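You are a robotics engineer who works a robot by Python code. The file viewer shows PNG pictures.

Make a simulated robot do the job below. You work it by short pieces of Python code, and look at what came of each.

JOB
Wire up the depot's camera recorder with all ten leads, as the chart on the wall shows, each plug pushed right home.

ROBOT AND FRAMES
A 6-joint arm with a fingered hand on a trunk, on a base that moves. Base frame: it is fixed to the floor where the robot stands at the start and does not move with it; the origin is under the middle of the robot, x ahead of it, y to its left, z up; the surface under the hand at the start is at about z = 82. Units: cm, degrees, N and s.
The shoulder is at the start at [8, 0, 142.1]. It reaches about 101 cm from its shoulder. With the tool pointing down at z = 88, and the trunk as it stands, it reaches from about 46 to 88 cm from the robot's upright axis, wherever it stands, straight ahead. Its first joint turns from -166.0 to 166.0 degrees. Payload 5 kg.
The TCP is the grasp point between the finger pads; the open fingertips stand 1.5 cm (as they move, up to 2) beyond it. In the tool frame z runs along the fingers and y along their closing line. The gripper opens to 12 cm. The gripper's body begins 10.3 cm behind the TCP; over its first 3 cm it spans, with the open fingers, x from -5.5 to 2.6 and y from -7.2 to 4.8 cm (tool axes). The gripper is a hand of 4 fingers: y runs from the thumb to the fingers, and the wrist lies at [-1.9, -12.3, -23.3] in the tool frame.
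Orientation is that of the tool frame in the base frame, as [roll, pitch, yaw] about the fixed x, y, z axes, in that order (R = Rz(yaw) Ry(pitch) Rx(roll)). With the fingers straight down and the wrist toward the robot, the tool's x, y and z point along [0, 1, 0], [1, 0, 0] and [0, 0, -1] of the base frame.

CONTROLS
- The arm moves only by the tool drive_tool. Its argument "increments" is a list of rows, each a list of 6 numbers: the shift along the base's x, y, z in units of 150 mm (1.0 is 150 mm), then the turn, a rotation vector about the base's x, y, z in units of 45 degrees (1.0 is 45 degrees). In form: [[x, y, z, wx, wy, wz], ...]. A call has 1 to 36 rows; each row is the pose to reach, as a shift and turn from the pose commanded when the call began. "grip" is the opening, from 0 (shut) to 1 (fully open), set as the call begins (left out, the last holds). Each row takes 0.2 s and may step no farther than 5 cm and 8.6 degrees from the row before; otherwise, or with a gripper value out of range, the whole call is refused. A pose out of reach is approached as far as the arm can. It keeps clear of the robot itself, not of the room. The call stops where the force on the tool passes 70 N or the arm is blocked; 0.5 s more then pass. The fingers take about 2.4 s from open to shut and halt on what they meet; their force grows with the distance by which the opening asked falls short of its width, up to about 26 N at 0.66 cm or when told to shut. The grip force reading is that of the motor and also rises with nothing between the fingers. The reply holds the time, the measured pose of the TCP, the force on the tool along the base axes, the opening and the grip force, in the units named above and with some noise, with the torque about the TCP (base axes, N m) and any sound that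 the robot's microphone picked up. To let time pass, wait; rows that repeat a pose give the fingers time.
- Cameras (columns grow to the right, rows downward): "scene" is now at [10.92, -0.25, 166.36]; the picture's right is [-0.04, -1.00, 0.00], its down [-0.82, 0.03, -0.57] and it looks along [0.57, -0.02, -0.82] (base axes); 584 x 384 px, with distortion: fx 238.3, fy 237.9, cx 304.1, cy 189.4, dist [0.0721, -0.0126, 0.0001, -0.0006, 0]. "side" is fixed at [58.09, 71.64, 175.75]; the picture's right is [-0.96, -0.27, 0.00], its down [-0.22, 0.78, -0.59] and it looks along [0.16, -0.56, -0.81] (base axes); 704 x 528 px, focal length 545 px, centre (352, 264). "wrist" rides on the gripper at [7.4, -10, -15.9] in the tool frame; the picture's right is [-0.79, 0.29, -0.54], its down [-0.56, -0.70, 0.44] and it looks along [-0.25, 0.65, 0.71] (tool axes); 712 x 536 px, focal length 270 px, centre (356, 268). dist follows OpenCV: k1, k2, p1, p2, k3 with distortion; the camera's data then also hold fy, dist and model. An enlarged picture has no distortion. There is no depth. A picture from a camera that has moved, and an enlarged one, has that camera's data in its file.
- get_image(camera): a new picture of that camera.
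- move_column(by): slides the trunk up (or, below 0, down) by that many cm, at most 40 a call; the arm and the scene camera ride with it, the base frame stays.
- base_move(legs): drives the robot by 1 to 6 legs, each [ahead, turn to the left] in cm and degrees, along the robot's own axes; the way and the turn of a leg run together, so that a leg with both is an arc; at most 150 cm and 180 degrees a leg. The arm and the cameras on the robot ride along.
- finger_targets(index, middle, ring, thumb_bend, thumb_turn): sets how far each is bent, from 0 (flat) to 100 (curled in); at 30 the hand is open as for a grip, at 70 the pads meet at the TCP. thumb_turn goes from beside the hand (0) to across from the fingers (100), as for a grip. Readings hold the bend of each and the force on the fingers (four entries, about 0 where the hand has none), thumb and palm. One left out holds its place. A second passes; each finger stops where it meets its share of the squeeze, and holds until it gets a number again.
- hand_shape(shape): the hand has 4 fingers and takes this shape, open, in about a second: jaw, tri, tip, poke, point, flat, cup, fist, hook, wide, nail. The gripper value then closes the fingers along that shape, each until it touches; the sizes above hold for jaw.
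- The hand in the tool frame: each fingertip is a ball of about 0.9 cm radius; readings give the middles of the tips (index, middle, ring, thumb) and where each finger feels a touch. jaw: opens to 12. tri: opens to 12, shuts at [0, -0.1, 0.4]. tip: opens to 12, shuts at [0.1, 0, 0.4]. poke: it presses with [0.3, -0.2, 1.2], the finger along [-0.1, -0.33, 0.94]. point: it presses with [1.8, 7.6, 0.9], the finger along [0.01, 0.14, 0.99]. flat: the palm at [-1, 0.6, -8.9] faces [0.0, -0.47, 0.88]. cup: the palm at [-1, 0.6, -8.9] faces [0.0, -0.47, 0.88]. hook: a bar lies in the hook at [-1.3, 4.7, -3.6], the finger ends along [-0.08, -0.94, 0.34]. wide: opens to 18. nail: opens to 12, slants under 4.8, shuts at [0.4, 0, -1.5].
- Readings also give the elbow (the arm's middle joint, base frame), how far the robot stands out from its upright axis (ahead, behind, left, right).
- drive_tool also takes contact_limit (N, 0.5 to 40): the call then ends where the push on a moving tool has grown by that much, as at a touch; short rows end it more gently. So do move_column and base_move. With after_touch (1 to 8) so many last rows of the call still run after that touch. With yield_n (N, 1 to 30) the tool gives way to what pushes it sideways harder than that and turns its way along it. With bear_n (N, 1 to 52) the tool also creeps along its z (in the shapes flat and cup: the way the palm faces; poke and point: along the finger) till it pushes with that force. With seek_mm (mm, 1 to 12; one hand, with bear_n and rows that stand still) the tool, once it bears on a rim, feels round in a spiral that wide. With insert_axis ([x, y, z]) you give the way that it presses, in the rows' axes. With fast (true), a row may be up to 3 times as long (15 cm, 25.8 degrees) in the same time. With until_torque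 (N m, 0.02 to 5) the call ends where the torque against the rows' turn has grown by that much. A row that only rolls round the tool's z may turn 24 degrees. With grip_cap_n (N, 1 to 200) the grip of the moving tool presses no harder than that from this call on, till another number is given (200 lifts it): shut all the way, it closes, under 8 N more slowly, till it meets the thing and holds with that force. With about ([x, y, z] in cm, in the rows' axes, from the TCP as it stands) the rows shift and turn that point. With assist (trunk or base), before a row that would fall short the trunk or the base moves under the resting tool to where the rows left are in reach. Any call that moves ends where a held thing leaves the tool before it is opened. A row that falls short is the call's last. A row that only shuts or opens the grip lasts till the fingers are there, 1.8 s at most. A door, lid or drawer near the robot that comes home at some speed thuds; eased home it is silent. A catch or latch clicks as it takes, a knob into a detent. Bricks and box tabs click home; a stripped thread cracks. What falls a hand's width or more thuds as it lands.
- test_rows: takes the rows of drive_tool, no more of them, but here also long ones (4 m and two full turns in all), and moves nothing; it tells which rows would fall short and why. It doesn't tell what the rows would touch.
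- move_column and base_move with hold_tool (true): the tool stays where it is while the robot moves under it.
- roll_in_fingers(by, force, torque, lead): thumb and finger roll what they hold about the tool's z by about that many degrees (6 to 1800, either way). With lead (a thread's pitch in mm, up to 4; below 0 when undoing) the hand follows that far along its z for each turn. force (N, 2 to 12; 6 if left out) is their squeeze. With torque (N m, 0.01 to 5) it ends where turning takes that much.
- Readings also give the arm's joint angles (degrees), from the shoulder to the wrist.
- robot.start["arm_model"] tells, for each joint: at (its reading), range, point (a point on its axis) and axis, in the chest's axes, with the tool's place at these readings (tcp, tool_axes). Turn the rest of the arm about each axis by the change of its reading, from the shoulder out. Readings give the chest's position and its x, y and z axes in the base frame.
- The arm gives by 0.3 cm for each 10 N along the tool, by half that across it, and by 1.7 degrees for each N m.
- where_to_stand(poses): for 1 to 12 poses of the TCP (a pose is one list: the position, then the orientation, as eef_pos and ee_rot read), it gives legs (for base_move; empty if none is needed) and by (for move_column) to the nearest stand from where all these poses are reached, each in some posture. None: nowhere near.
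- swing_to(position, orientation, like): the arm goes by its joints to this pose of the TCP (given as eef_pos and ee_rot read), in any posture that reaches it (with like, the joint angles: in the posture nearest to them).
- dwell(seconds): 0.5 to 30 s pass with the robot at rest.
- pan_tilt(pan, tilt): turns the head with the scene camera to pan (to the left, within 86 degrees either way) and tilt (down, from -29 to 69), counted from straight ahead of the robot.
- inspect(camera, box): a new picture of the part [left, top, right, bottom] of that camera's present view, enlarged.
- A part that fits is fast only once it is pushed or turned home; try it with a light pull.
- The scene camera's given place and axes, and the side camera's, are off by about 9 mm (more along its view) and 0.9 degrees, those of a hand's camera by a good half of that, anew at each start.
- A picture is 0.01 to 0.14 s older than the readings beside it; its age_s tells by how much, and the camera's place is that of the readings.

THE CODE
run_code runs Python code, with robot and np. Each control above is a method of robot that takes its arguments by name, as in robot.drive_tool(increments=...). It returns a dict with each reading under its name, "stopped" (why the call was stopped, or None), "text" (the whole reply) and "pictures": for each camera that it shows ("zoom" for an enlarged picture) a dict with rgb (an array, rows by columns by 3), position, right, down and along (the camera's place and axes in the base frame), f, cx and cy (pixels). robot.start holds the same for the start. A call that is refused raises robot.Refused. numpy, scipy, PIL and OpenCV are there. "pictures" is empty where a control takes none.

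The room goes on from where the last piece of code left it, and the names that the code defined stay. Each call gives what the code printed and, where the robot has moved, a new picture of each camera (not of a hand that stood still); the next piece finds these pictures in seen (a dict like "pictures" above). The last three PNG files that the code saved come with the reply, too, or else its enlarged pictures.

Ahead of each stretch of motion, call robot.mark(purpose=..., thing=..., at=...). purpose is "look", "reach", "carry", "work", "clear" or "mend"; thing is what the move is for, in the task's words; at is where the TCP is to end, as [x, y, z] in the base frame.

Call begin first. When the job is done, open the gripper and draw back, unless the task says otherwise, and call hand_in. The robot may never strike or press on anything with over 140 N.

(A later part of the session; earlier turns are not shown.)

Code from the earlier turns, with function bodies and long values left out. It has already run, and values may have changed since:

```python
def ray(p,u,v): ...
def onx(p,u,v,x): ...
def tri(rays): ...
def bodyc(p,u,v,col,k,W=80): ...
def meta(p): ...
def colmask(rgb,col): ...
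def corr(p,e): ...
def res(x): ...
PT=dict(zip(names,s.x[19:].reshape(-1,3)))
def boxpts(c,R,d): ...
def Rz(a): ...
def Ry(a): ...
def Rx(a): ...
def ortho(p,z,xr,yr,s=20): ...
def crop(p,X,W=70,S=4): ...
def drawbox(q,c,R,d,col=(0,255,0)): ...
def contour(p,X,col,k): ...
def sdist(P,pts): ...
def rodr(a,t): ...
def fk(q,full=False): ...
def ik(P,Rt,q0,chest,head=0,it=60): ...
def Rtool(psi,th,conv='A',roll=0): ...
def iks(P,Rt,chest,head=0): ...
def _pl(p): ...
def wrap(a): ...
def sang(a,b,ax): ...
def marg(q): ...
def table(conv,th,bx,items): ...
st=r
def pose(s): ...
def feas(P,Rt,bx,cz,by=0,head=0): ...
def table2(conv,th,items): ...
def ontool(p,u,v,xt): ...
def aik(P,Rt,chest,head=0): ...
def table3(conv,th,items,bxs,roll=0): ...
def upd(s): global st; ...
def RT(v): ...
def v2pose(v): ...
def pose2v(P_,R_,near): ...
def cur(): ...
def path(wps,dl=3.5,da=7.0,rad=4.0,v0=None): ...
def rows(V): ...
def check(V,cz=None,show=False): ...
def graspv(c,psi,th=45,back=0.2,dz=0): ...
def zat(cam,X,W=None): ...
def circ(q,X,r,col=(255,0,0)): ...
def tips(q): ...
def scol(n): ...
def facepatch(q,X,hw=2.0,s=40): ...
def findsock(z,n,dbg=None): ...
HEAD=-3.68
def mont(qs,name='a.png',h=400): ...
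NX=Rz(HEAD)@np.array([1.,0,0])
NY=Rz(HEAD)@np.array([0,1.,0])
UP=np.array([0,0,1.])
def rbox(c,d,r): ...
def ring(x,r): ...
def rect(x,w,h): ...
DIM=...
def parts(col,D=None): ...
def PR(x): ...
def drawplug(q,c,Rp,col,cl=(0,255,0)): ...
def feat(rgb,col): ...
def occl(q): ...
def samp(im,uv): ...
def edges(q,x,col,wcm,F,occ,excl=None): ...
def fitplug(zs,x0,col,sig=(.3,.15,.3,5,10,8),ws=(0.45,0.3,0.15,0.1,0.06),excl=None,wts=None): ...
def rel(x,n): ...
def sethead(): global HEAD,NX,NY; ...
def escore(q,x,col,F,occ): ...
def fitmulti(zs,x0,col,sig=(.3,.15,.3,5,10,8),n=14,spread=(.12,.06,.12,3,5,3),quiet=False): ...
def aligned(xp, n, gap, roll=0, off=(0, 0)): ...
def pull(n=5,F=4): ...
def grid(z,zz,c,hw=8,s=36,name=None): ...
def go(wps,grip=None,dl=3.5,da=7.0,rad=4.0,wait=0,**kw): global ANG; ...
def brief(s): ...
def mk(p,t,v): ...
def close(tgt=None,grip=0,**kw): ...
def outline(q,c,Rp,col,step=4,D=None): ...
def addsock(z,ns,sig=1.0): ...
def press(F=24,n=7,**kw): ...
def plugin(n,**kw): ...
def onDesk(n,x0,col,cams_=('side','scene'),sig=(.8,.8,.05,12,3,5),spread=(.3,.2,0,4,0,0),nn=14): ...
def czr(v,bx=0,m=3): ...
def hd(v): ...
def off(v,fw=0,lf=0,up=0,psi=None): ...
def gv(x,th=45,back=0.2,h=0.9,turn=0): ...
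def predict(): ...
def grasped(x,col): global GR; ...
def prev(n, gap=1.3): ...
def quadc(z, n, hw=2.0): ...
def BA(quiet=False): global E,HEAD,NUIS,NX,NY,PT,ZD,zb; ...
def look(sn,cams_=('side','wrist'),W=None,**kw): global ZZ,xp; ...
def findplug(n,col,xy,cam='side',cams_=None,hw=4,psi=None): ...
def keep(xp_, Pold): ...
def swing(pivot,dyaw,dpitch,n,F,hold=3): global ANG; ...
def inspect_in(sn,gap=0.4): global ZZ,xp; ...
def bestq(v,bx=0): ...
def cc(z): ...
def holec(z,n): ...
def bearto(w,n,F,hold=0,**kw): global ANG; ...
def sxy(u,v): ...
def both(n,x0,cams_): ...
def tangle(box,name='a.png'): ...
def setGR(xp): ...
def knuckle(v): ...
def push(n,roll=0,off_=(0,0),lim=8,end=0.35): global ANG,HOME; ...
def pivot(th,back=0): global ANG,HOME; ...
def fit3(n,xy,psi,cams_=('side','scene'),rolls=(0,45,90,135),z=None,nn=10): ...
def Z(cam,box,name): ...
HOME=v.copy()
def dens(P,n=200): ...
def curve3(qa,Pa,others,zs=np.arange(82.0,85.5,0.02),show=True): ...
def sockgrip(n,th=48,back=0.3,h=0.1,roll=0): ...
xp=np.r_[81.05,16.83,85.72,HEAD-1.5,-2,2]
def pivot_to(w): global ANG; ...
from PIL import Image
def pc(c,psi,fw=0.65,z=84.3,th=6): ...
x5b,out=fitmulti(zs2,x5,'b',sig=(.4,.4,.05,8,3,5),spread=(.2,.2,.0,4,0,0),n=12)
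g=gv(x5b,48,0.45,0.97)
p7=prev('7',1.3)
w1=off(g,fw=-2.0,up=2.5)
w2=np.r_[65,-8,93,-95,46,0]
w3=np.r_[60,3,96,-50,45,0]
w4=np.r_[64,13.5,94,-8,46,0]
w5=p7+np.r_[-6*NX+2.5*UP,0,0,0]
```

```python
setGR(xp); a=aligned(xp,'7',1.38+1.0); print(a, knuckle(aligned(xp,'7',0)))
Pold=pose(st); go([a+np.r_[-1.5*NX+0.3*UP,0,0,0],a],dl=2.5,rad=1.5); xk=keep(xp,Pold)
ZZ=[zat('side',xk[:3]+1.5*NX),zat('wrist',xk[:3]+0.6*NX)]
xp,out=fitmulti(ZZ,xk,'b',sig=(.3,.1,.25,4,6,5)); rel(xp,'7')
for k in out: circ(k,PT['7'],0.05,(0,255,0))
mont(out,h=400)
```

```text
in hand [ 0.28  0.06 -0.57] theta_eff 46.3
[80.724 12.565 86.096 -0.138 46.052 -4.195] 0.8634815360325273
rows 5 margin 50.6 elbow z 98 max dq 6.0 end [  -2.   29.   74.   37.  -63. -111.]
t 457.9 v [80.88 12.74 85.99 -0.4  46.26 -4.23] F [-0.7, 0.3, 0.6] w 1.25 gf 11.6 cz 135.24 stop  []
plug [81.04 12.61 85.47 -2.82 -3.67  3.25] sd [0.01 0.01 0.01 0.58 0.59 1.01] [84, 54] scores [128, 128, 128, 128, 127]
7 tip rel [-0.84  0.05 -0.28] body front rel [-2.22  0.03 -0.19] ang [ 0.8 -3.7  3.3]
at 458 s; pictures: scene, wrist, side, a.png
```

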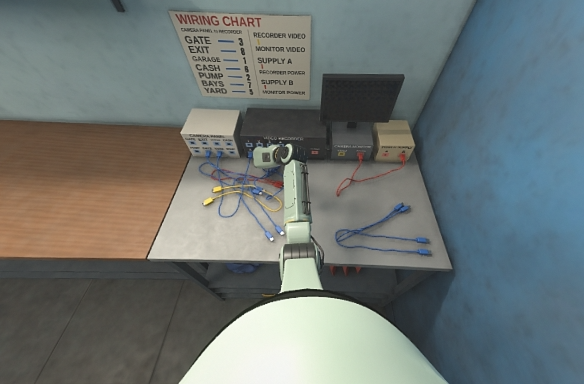

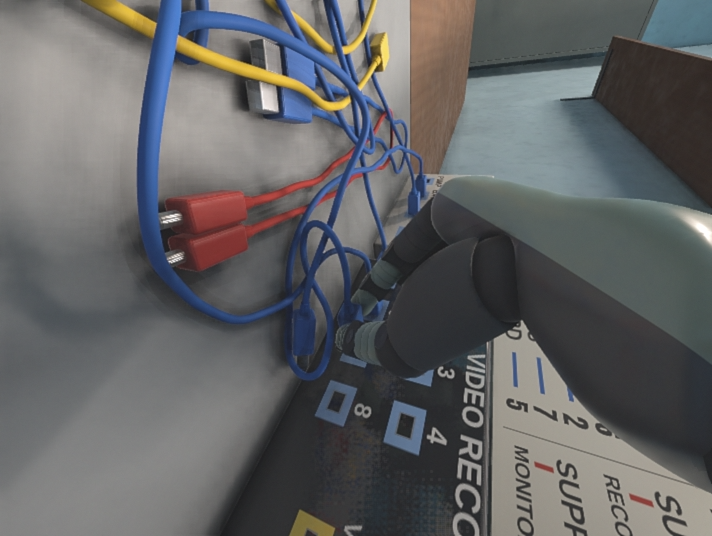

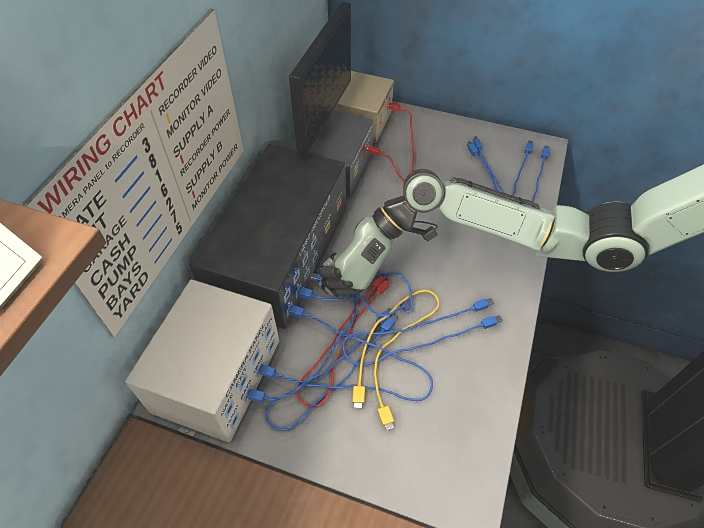

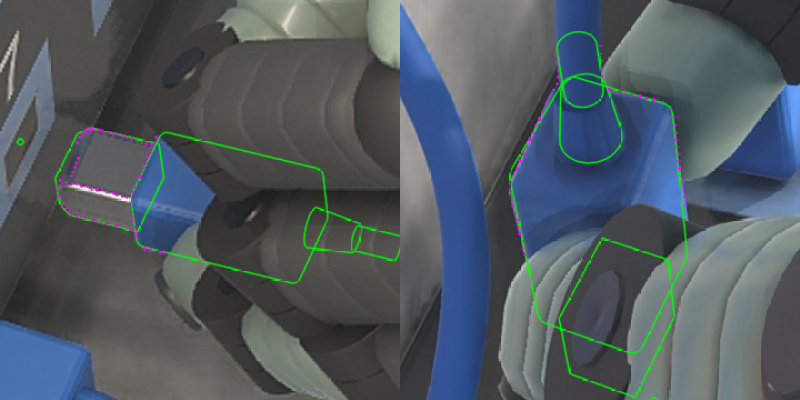

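```python
ok=plugin('7'); print(ok)
```

```text
rows 7 margin 54.1 elbow z 101 max dq 2.0 end [  -3.   30.   71.   34.  -58. -113.]
t 460.2 v [82.16 12.62 86.04 -1.47 49.7  -7.69] F [-2.3, -0.7, 0.8] w 1.29 gf 22.7 cz 135.37 stop stopped in row 7: the force on the tool changed by as much as was asked; the commanded pose now lies on the ro []
to home [-0.9  -0.06 -0.03] knuckle room 1.25
t 461.9 v [82.35 12.75 86.27 -1.17 48.97 -7.54] F [-23.1, 1.4, 3.6] w 1.3 gf 25.9 cz 135.41 stop  ['mean force: [-17.89, 0.28, 2.81]']
to home [-0.71  0.08  0.2 ] [25.9, 0.0, 0.0, 0.0, 28.5, 0.0]
False
at 462 s; pictures: scene, wrist, side
```

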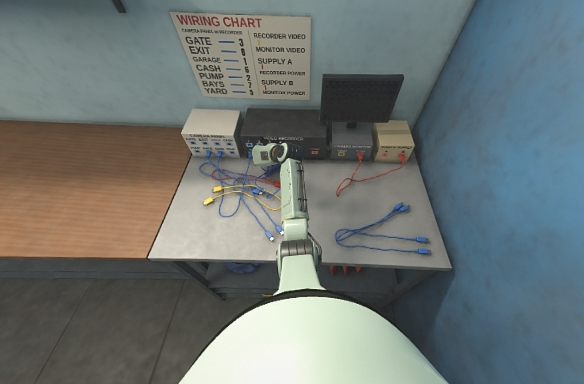

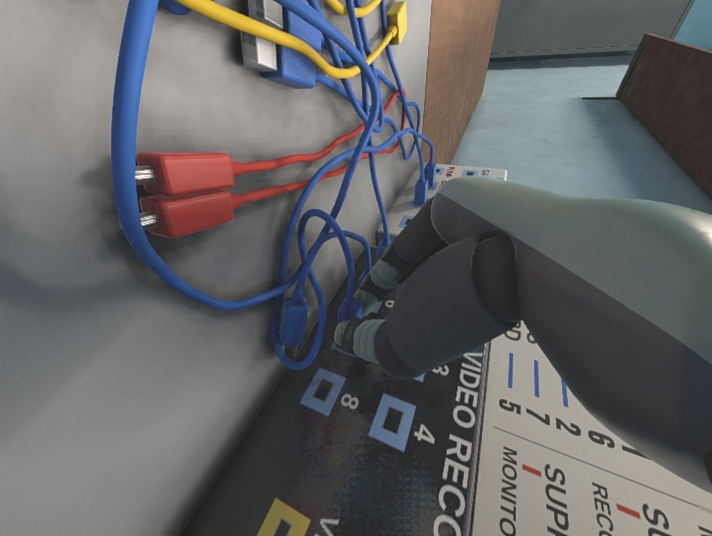

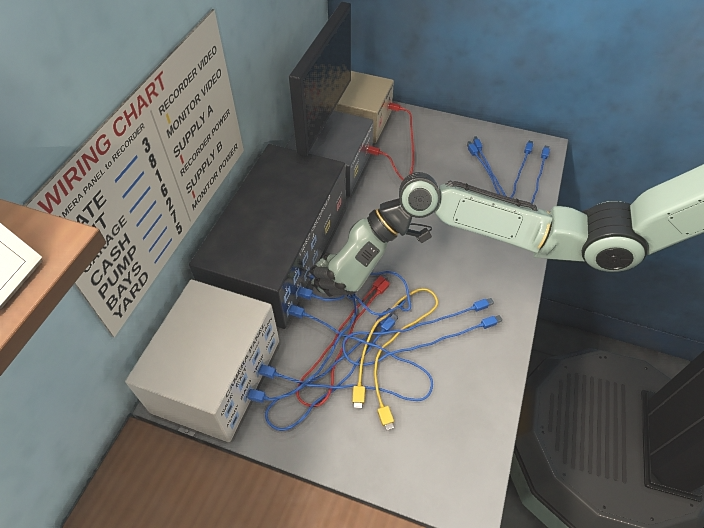

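```python
inspect_in('7',0.7); print(st['fingertips'],st['ft_torque'])
Image.fromarray(ZZ[0]['rgb']).save('/tmp/s.png'); Image.fromarray(ZZ[1]['rgb']).save('/tmp/w.png')
```

```text
plug [82.23 12.75 85.77 -9.27 -3.99 -1.15] sd [0.01 0.01 0.01 0.64 0.55 1.05] [57, 53] scores [102, 102, 101, 100, 100]
7 tip rel [ 0.33 -0.04  0.01] body front rel [-1.04  0.1   0.1 ] ang [-5.6 -4.  -1.1]
[[0.19, 1.31, 0.41], [-1.08, -0.14, -7.0], [-3.26, -0.46, -7.85], [0.44, -1.41, 0.32]] [0.03, 0.16, 0.01]
at 462 s; pictures: a.png, s.png, w.png
```

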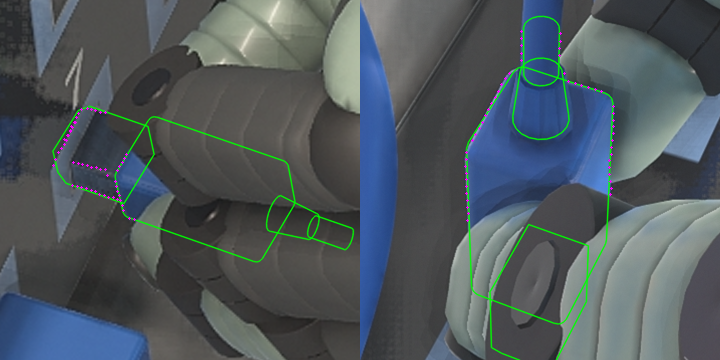

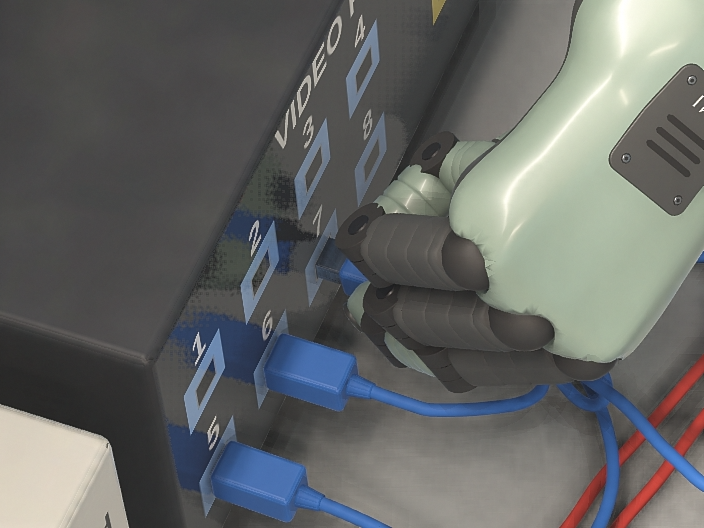

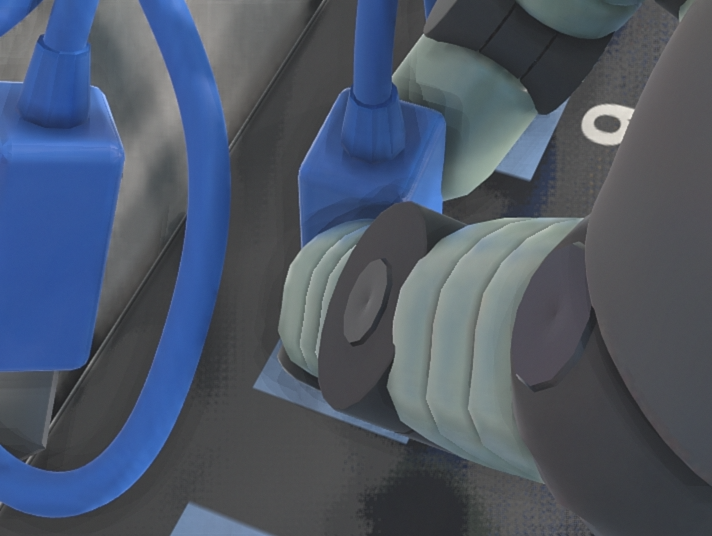

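```python
Z('wrist',[290,350,440,463],'w.png'); Z('wrist',[225,5,345,95],'s.png'); print(DIM)
```

```text
{'b': {'L': 2.8, 'W': 1.5, 'H': 1.3, 'nl': 1.38, 'nw': 1.17, 'nh': 0.85}, 'y': {'L': 2.8, 'W': 2.1, 'H': 1.0, 'nl': 0.95, 'nw': 1.4, 'nh': 0.45}, 'r': {'L': 2.8, 'W': 1.2, 'H': 1.2, 'nl': 0.95, 'nw': 0.55, 'nh': 0.55}}
at 462 s; pictures: w.png, s.png
```

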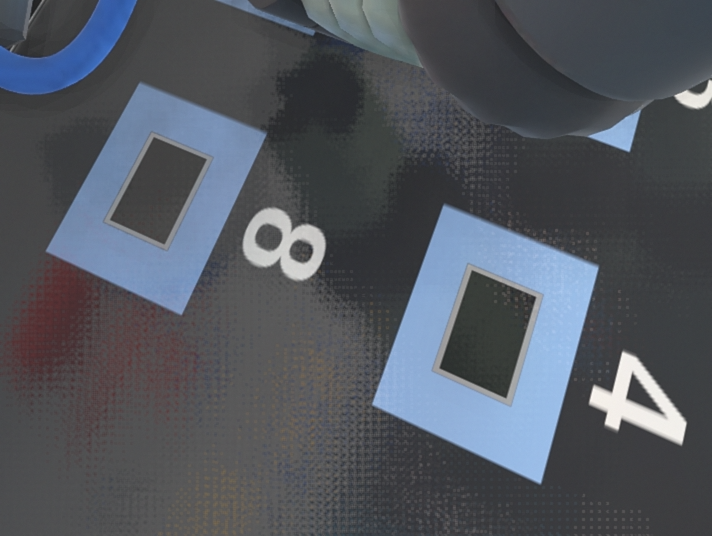

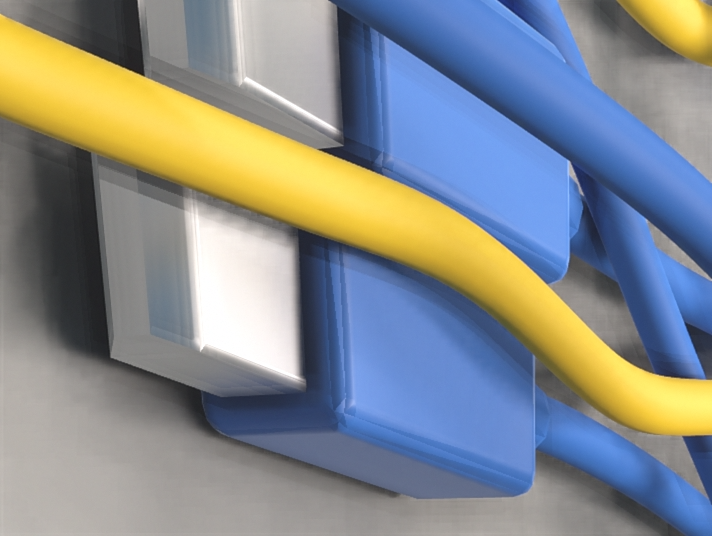

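```python
v=cur(); w=v+np.r_[-0.22*NY-0.22*UP,2,0,0]
mk('work','push plug home in 7',HOME)
h=bearto(w,4,9,2); print((Rz(HEAD).T@(cur()-HOME)[:3]).round(2)); inspect_in('7',0.7)
```

```text
rows 6 margin 55.1 elbow z 102 max dq 1.0 end [  -2.   31.   69.   36.  -60. -116.]
t 463.2 v [82.71 12.6  86.04  0.68 49.47 -7.53] F [-8.5, 2.8, 2.2] w 1.25 gf 26.3 cz 135.34 stop  ['mean force: [-7.81, 2.9, 2.21]']
[0.19, 1.31, 0.41] [0.38, -1.5, 0.27] [26.0, 0.0, 0.0, 0.1, 24.4, 0.0] [0.03, -0.01, -0.01]
[-0.35 -0.04 -0.04]
plug [82.64 12.56 85.59 -4.96 -0.6   2.46] sd [0.01 0.01 0.01 0.61 0.59 1.31] [57, 54] scores [99, 98, 98, 97, 97]
7 tip rel [ 0.77  0.   -0.01] body front rel [-0.61  0.03  0.  ] ang [-1.3 -0.6  2.5]
at 463 s; pictures: scene, wrist, side, a.png
```

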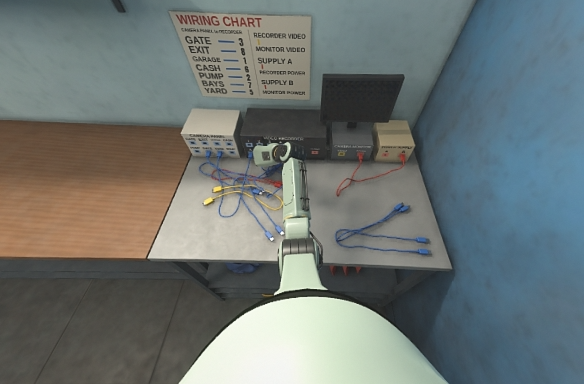

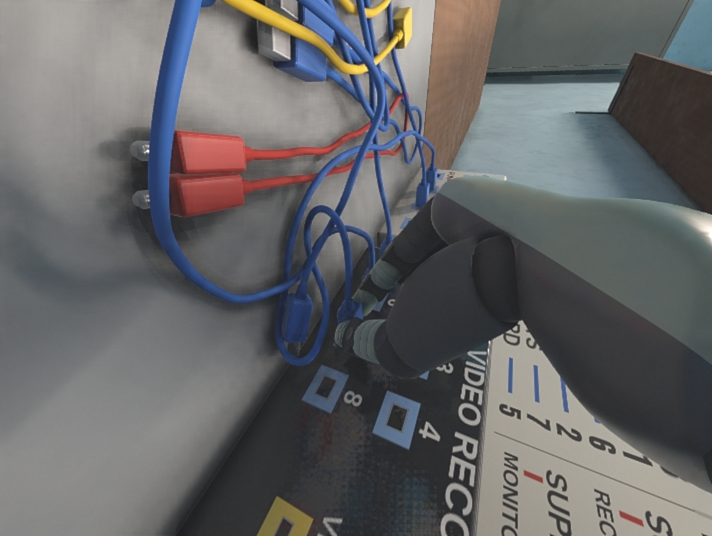

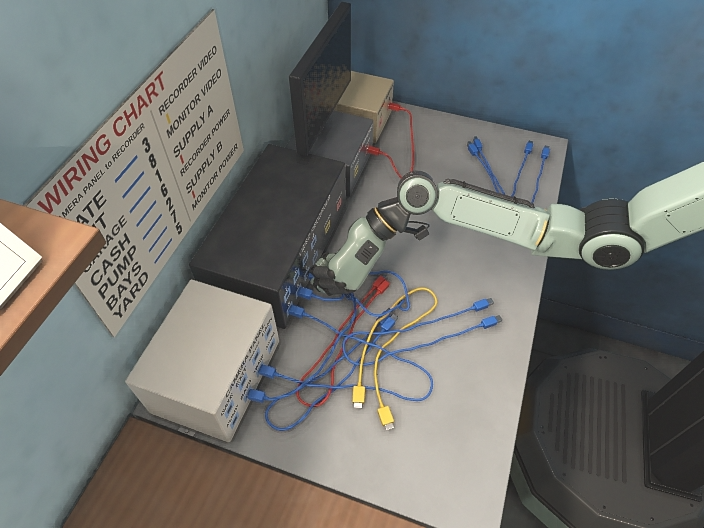

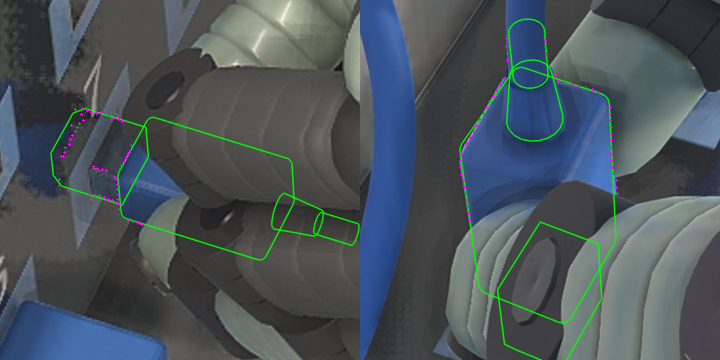

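```python
h=press(25,7)
if h:
    robot.mark(purpose='work',thing='light pull on plug in 7',at=st['eef_pos']); pull(5,3)
inspect_in('7',0.1)
```

```text
t 464.9 v [83.33 12.4  86.11  0.91 49.07 -7.53] F [-24.4, 1.5, 4.2] w 1.26 gf 26.0 cz 135.26 stop  ['mean force: [-17.47, 1.46, 3.86]', 'heard: snap']
to home [ 0.29 -0.2   0.03] [26.6, 0.1, 0.0, 0.0, 27.7, 0.0]
t 466.2 v [83.03 12.48 85.92  0.57 49.78 -7.55] F [4.8, 2.2, 0.8] w 1.2 gf 25.8 cz 135.42 stop  ['mean force: [-1.94, 1.87, 1.73]']
pull adv [-0.31  0.06 -0.19]
plug [83.2  12.47 85.6   0.39 -1.11 -0.34] sd [0.01 0.01 0.01 0.71 0.74 1.46] [34, 52] scores [85, 84, 84, 84, 84]
7 tip rel [ 1.32  0.21 -0.02] body front rel [-0.06  0.12  0.  ] ang [ 4.  -1.1 -0.3]
at 466 s; pictures: scene, wrist, side, a.png
```

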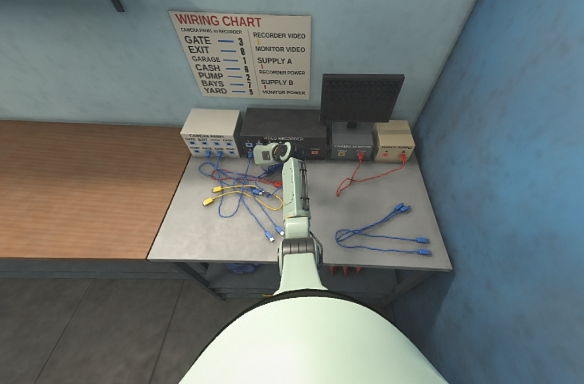

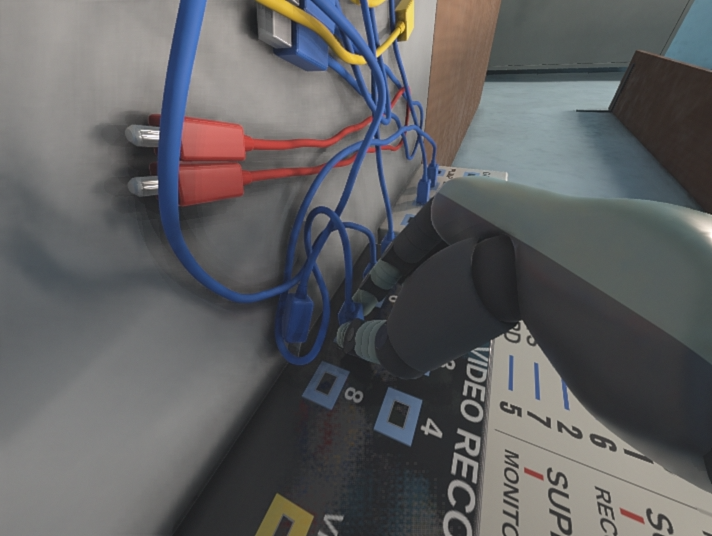

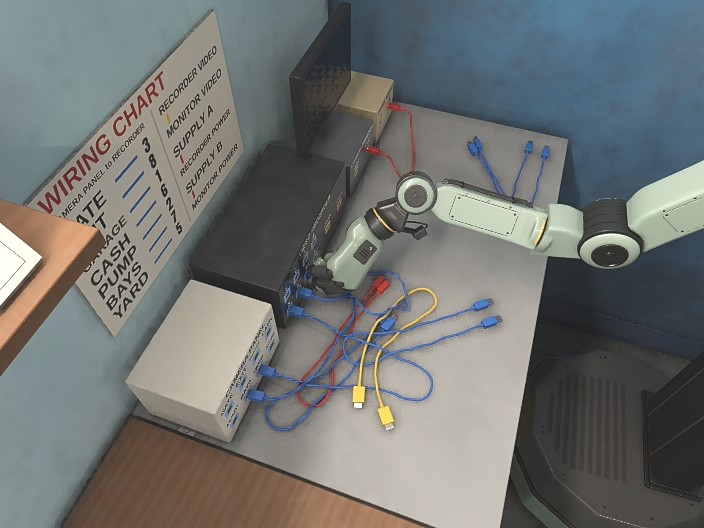

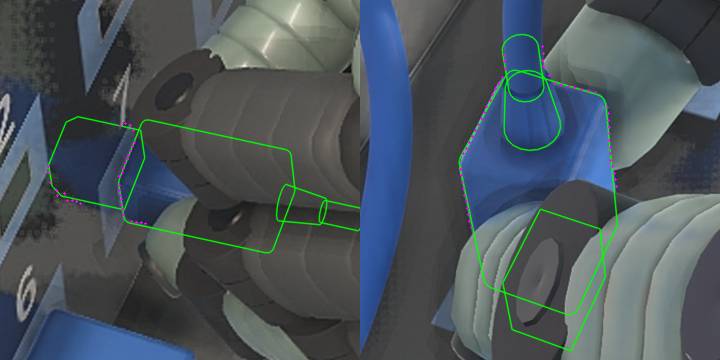

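```python
def release(wps,grip=0.21,**kw):
    v=cur(); w=v+np.r_[-1.5*NX+2.2*UP,0,0,0]
    mk('clear','plugged lead',wps[-1]); return go([w]+wps,grip=grip,wait=3,rad=2,**kw)
release([np.r_[73,1,98,-20,35,0]])
Z('side',[270,220,470,370],'s.png')
```

```text
rows 11 margin 27.4 elbow z 100 max dq 7.0 end [  7.  25. 103.  29. -88. -80.]
t 470.1 v [ 72.8    0.92  97.95 -19.93  34.8   -0.33] F [0.3, -1.2, -0.5] w 2.59 gf 0.1 cz 135.42 stop  []
at 470 s; pictures: scene, wrist, side, s.png
```

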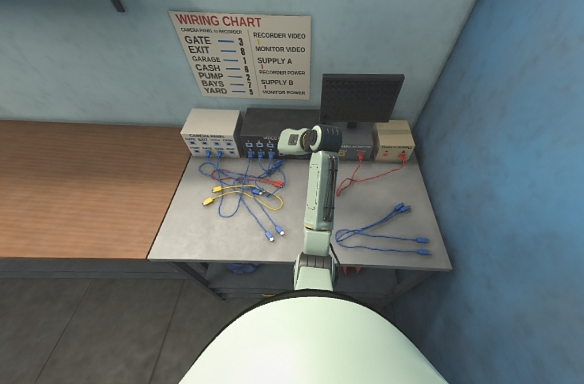

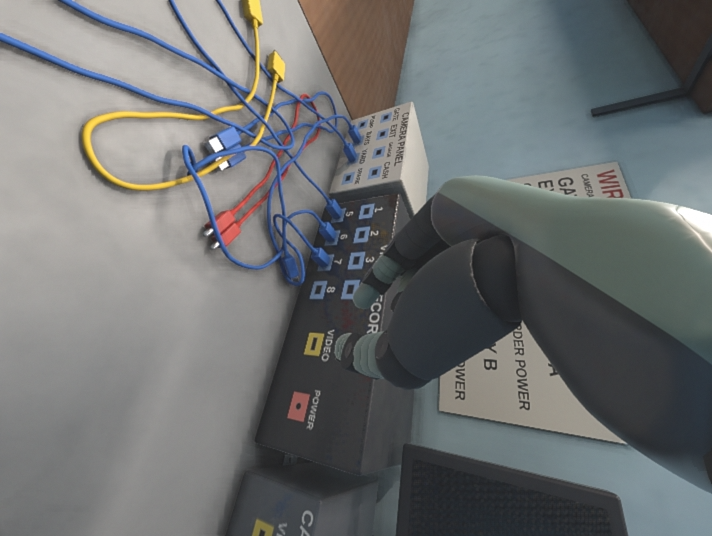

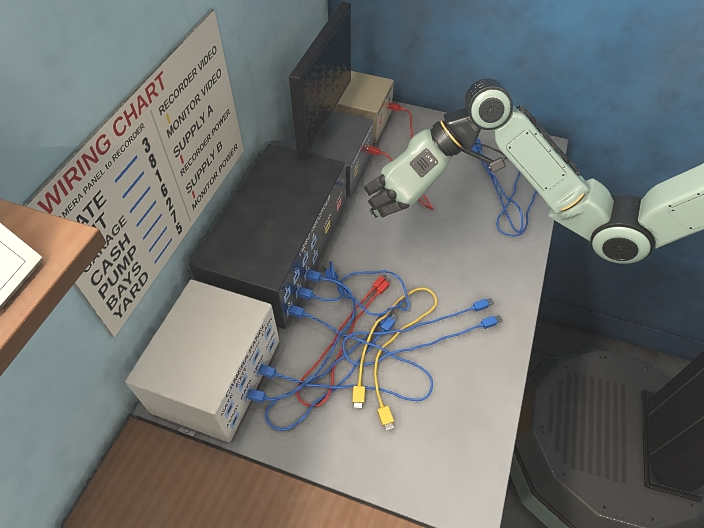

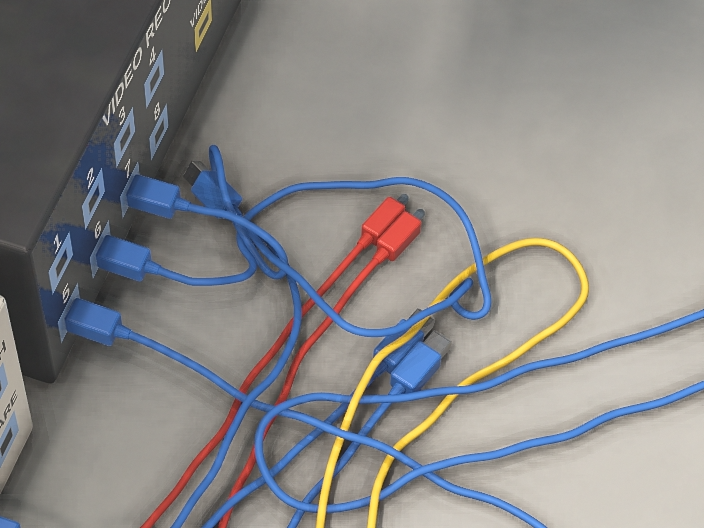

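```python
X=np.array([78,10.5,83.8])
zw=zat('wrist',X,W=140); zs_=zat('side',X,W=70); zc=zat('scene',X,W=50)
qw,qs,qc=cc(zw),cc(zs_),cc(zc)
Image.fromarray(zw['rgb']).save('/tmp/w.png'); Image.fromarray(zs_['rgb']).save('/tmp/s.png'); Image.fromarray(zc['rgb']).save('/tmp/c.png')
```

```text
at 470 s; pictures: w.png, s.png, c.png
```

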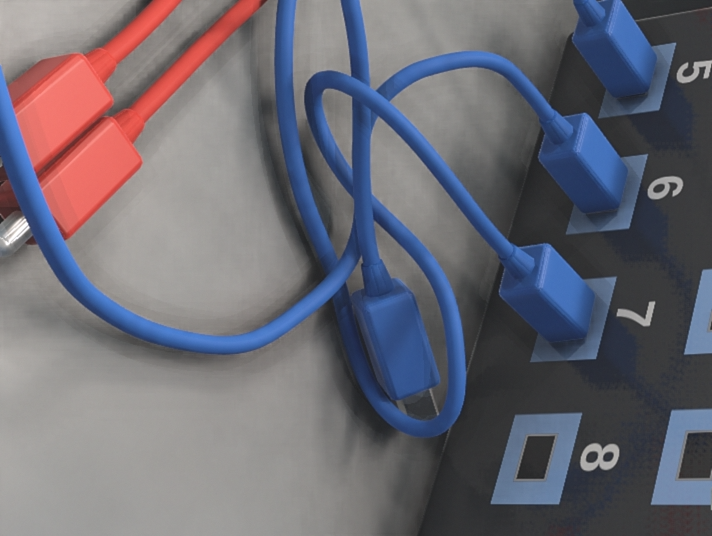

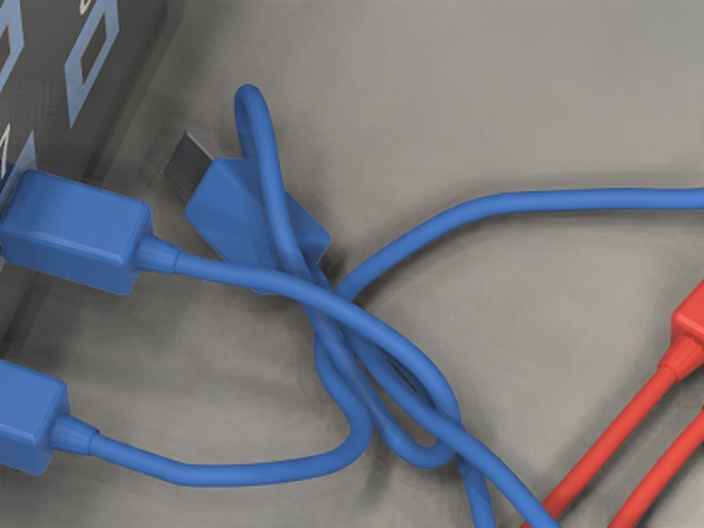

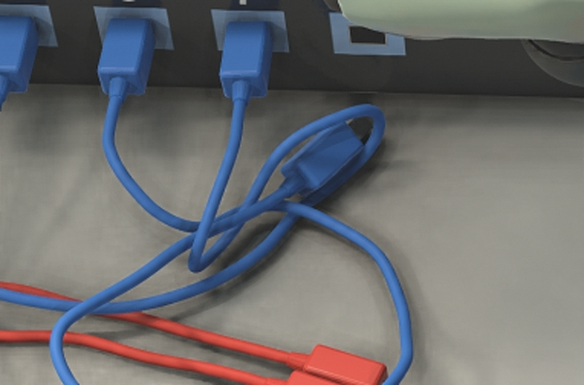

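```python
c0=tri([ray(qw,397,340),ray(qs,258,225),ray(qc,322,162)]); print(c0)
best=None
for ro in (0,45,90,135):
    xx,out=fitmulti([zs_,zw,zc],np.r_[c0[0],-50,-10,ro],'b',sig=(.6,.6,.4,15,15,25),spread=(.2,.2,.15,6,8,8),n=10)
    if ro==0: o0=out
    if ro==45: o1=out
mont(o0,h=400); mont(o1,name='b.png',h=400)
B5w=[(500,245),(440,175),(385,112),(330,78),(315,105),(340,170),(400,232),(440,280),(457,350),(452,410),(425,428),(385,410),(352,350),(320,250),(290,150),(285,50)]
B5c=[(239,110),(230,160),(212,210),(197,255),(197,268),(215,250),(245,205),(275,160),(310,128),(350,112),(372,110),(379,128),(365,160),(330,190),(290,222),(240,268),(180,293),(100,305)]
B5s=[(180,262),(260,278),(330,305),(400,350),(445,400),(452,440),(432,460),(400,440),(365,390),(320,320),(280,235),(265,160),(256,100),(245,92),(245,130),(270,200),(330,290),(400,380),(460,450),(483,520)]
C=curve3(qw,B5w,[(qc,B5c),(qs,B5s)],zs=np.arange(82,88,0.02))
```

```text
(array([80.301,  9.744, 83.265]), [np.float64(0.19762567671517692), np.float64(0.033330487173671285), np.float64(0.19362257973645264)])
plug [ 80.34   9.64  83.11 -46.81  -5.86  22.03] sd [0.01 0.01 0.01 0.31 0.41 1.15] [66, 86, 42] scores [137, 131, 127, 122, 112]
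plug [ 80.37   9.67  83.1  -46.81  -5.6   27.34] sd [0.01 0.01 0.01 0.34 0.42 1.2 ] [70, 81, 40] scores [137, 134, 130, 97, 72]
plug [ 80.22   9.62  83.21 -48.68  -3.87  88.24] sd [0.01 0.01 0.01 0.36 0.44 1.32] [41, 99, 59] scores [112, 111, 104, 103, 98]
plug [ 80.32   9.74  83.34 -45.66   1.3  120.  ] sd [0.01 0.01 0.01 0.37 0.46 0.97] [50, 97, 55] scores [121, 108, 79, 75, 75]
(500, 245) [80.76 12.6  85.7 ] h 3.57 err 0.21
(440, 175) [77.65 12.8  85.9 ] h 3.77 err 0.08
(385, 112) [75.8  13.49 85.38] h 3.25 err 0.13
(330, 78) [74.88 13.99 84.26] h 2.13 err 0.10
(315, 105) [75.31 13.61 83.56] h 1.43 err 0.03
(340, 170) [77.11 12.94 83.1 ] h 0.97 err 0.02
(400, 232) [78.27 11.66 84.54] h 2.41 err 0.03
(440, 280) [79.36 10.82 85.26] h 3.13 err 0.20
(457, 350) [80.18  9.22 85.68] h 3.55 err 0.14
(452, 410) [81.05  7.96 85.28] h 3.15 err 0.16
(425, 428) [81.33  7.61 84.32] h 2.19 err 0.04
(385, 410) [80.68  7.85 83.44] h 1.31 err 0.12
(352, 350) [79.82  9.2  82.58] h 0.45 err 0.20
(320, 250) [77.76 11.02 82.58] h 0.45 err 0.12
(290, 150) [75.54 12.54 82.96] h 0.83 err 0.16
(285, 50) [74.27 14.55 83.16] h 1.03 err 0.17
at 470 s; pictures: a.png, b.png
```

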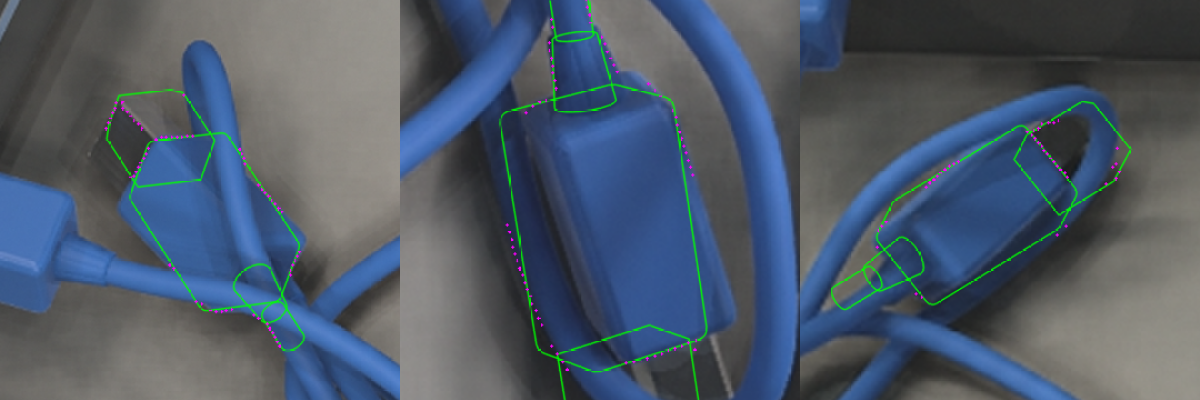

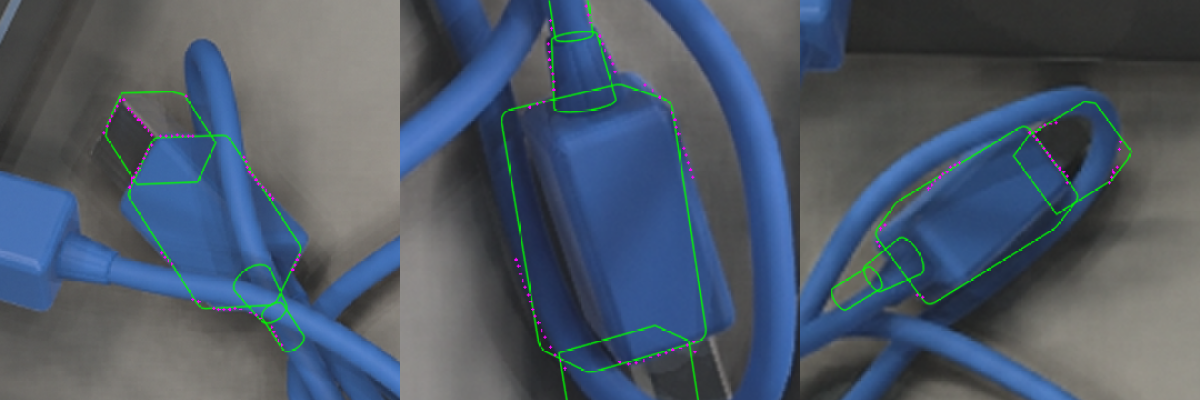

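```python
X=np.array([72,12,84])
zw=zat('wrist',X,W=200); zs_=zat('side',X,W=110); zc=zat('scene',X,W=70)
qw,qs,qc=cc(zw),cc(zs_),cc(zc)
Image.fromarray(zw['rgb']).save('/tmp/w.png'); Image.fromarray(zs_['rgb']).save('/tmp/s.png'); Image.fromarray(zc['rgb']).save('/tmp/c.png')
```

```text
at 470 s; pictures: w.png, s.png, c.png
```

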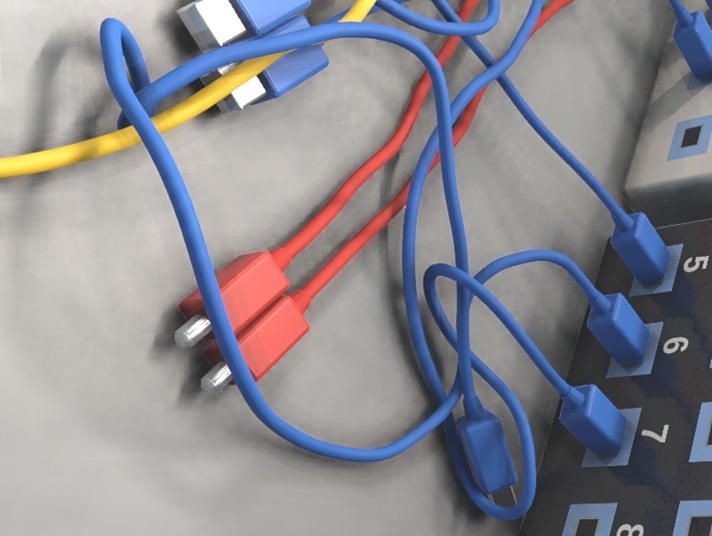

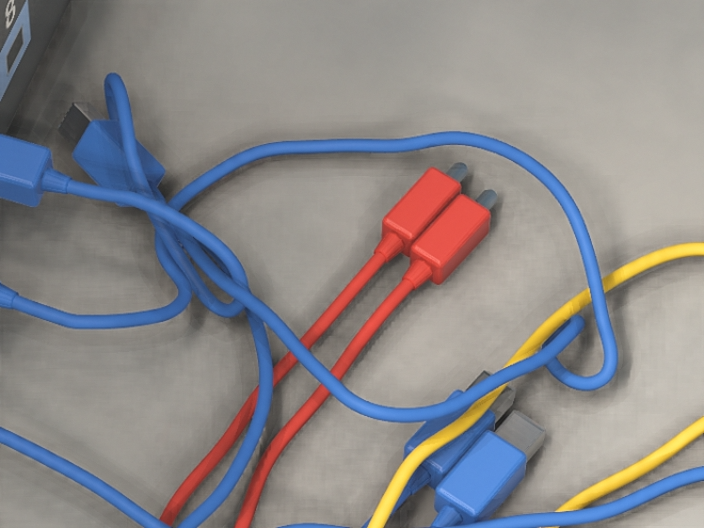

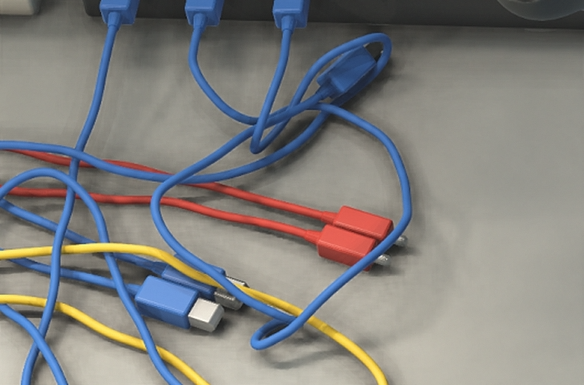

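```python
Pw=[(471,400),(466,360),(463,310),(459,250),(450,190),(443,130),(435,75),(405,42),(350,30),(290,40),(230,55),(180,80)]
Pc=[(318,96),(295,108),(262,125),(230,145),(195,168),(165,188),(156,210),(170,238),(200,262),(235,290),(270,312),(295,321)]
Ps=[(150,200),(175,235),(205,265),(240,298),(275,325),(305,358),(335,390),(370,410),(420,412),(460,403),(500,378),(545,355),(575,325)]
print('P2 cord'); C2=curve3(qw,Pw,[(qc,Pc),(qs,Ps)],zs=np.arange(82,88,0.02))
Qw=[(590,285),(555,257),(510,260),(480,278),(464,330),(460,385),(440,415),(400,447),(350,455),(290,435),(245,385),(215,300),(190,220),(160,150),(125,90)]
Qc=[(198,35),(195,65),(215,100),(250,119),(290,112),(325,107),(360,122),(392,150),(406,190),(400,228),(370,260),(330,293),(290,328),(260,343)]
Qs=[(20,302),(75,321),(140,320),(180,305),(178,275),(162,240),(172,208),(210,178),(270,150),(350,146),(440,139),(500,148),(550,180),(585,240),(603,320),(605,370)]
print('6 cord'); C6=curve3(qw,Qw,[(qc,Qc),(qs,Qs)],zs=np.arange(82,88,0.02))
```

```text
P2 cord
(471, 400) [78.83 11.09 83.42] h 1.29 err 0.28
(466, 360) [77.77 12.14 83.68] h 1.55 err 0.18
(463, 310) [76.44 13.34 84.2 ] h 2.07 err 0.15
(459, 250) [74.84 14.65 84.86] h 2.73 err 0.19
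(450, 190) [73.21 15.79 85.4 ] h 3.27 err 0.16
(443, 130) [71.86 17.05 85.78] h 3.65 err 0.16
(435, 75) [70.55 18.   86.2 ] h 4.07 err 0.26
(405, 42) [69.29 18.14 86.02] h 3.89 err 0.07
(350, 30) [67.88 17.27 85.48] h 3.35 err 0.03
(290, 40) [66.69 15.73 85.02] h 2.89 err 0.05
(230, 55) [65.75 14.36 84.42] h 2.29 err 0.03
(180, 80) [65.32 13.26 83.58] h 1.45 err 0.02
6 cord
(590, 285) [80.85 17.25 85.84] h 3.71 err 0.30
(555, 257) [78.82 17.17 85.52] h 3.39 err 0.13
(510, 260) [77.46 16.18 84.66] h 2.53 err 0.04
(480, 278) [77.21 15.33 83.72] h 1.59 err 0.02
(464, 330) [77.44 13.23 83.48] h 1.35 err 0.24
(460, 385) [76.52 10.26 85.04] h 2.91 err 0.18
(440, 415) [78.18 10.16 82.82] h 0.69 err 0.16
(400, 447) [77.61  8.64 82.  ] h -0.13 err 0.09
(350, 455) [75.24  7.14 82.56] h 0.43 err 0.04
(290, 435) [72.69  6.55 82.86] h 0.73 err 0.07
(245, 385) [69.85  6.54 84.24] h 2.11 err 0.09
(215, 300) [67.5   7.54 85.4 ] h 3.27 err 0.36
(190, 220) [65.99  8.78 85.7 ] h 3.57 err 0.36
(160, 150) [64.89 10.08 85.28] h 3.15 err 0.31
(125, 90) [64.05 11.45 84.28] h 2.15 err 0.22
at 470 s; pictures: none, as the robot has not moved
```

```python
g=np.array([73.0,16.0,85.25,-40,28,0]); print(czr(g))
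mk('reach','cord of the blue lead from 6',g)
go([g+[-1,-2,7,5,3,0],g+[-0.3,0.2,2.0,0,0,0]],grip=0.17,rad=3)
qw=cc(zat('wrist',g[:3],W=170)); qs=cc(zat('side',g[:3],W=80))
for q in (qw,qs):
    for p in C2[3:6]: circ(q,p,0.1,(0,255,0))
mont([qw,qs],h=500)
```

```text
(129, 156)
rows 8 margin 28.1 elbow z 99 max dq 6.0 end [-15.  22.  92.   3. -69. -45.]
t 472.2 v [ 72.71  16.02  87.05 -40.16  28.3    0.26] F [-0.1, 0.3, -0.8] w 2.03 gf 0.0 cz 135.42 stop  []
at 472 s; pictures: scene, wrist, side, a.png
```

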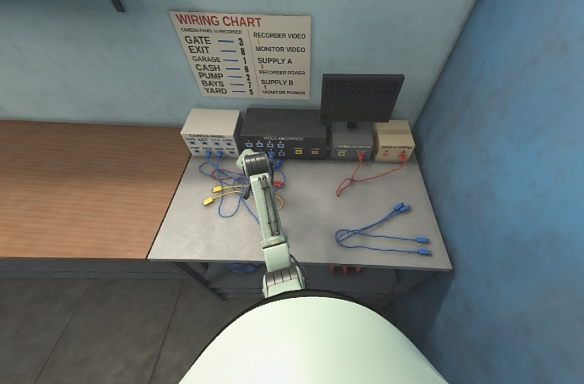

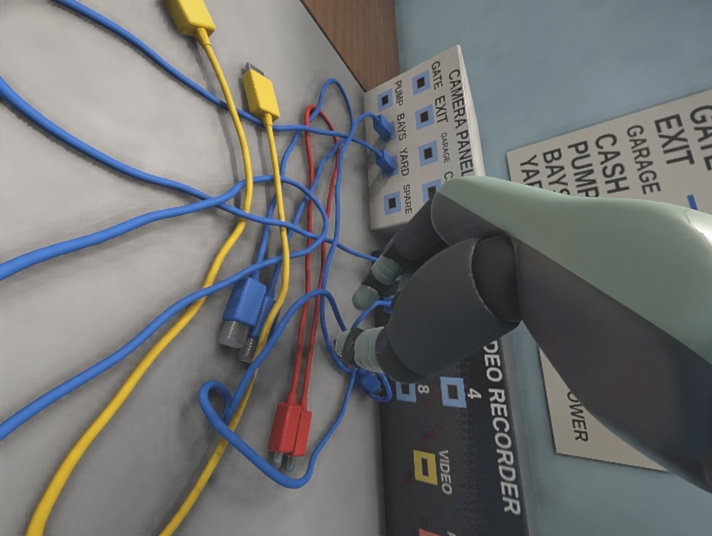

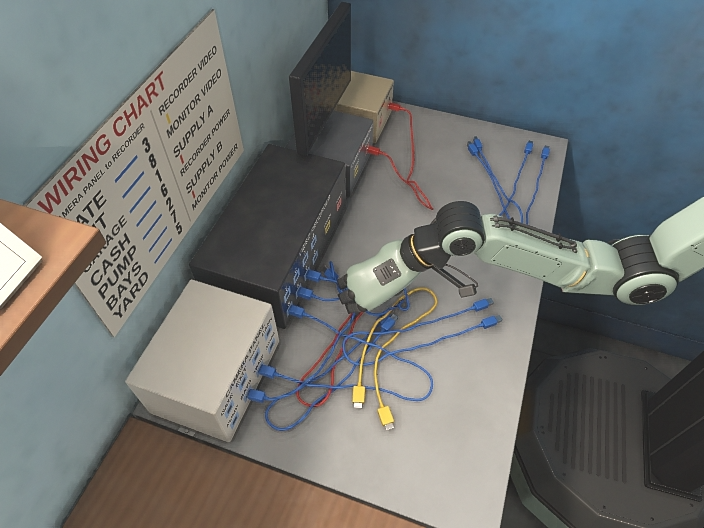

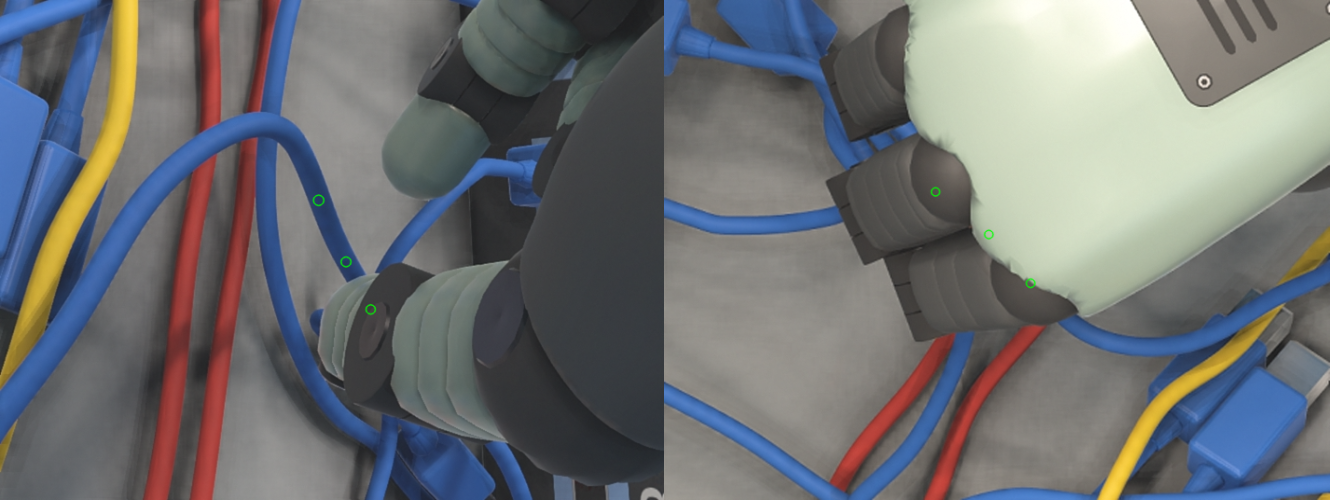

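```python
go([g],contact_limit=3); close()
w=off(g,fw=-4.5,up=1.8)
mk('mend','blue plug caught in the curl of the BAYS lead',w)
go([w],dl=0.8,contact_limit=2.5)
mont([cc(zat('wrist',[76,13,84.5],W=150)),cc(zat('side',[76,13,84.5],W=80))],h=500)
```

```text
rows 2 margin 48.5 elbow z 99 max dq 1.0 end [-14.  21.  89.   3. -65. -45.]
t 473.2 v [ 72.9   16.03  85.36 -39.95  27.8   -0.09] F [0.1, 0.0, -1.0] w 2.03 gf 0.0 cz 135.42 stop  []
t 474.7 v [ 72.87  16.04  85.37 -39.95  27.8   -0.09] F [-0.6, 0.0, 0.6] w 0.0 gf 23.3 cz 135.42 stop  ['mean force: [-0.21, 0.18, 0.11]']
[0.0, 0.0, 0.1, 0.0, 0.1, 0.0] [0.4, 0.79, 0.62] [0.01, -1.03, 0.51]
rows 8 margin 45.1 elbow z 98 max dq 1.0 end [-18.  19.  97.  -0. -70. -41.]
t 477.2 v [ 69.67  18.96  87.19 -39.95  27.8   -0.09] F [0.5, -0.4, -0.4] w 0.0 gf 26.2 cz 135.42 stop  []
at 477 s; pictures: scene, wrist, side, a.png
```

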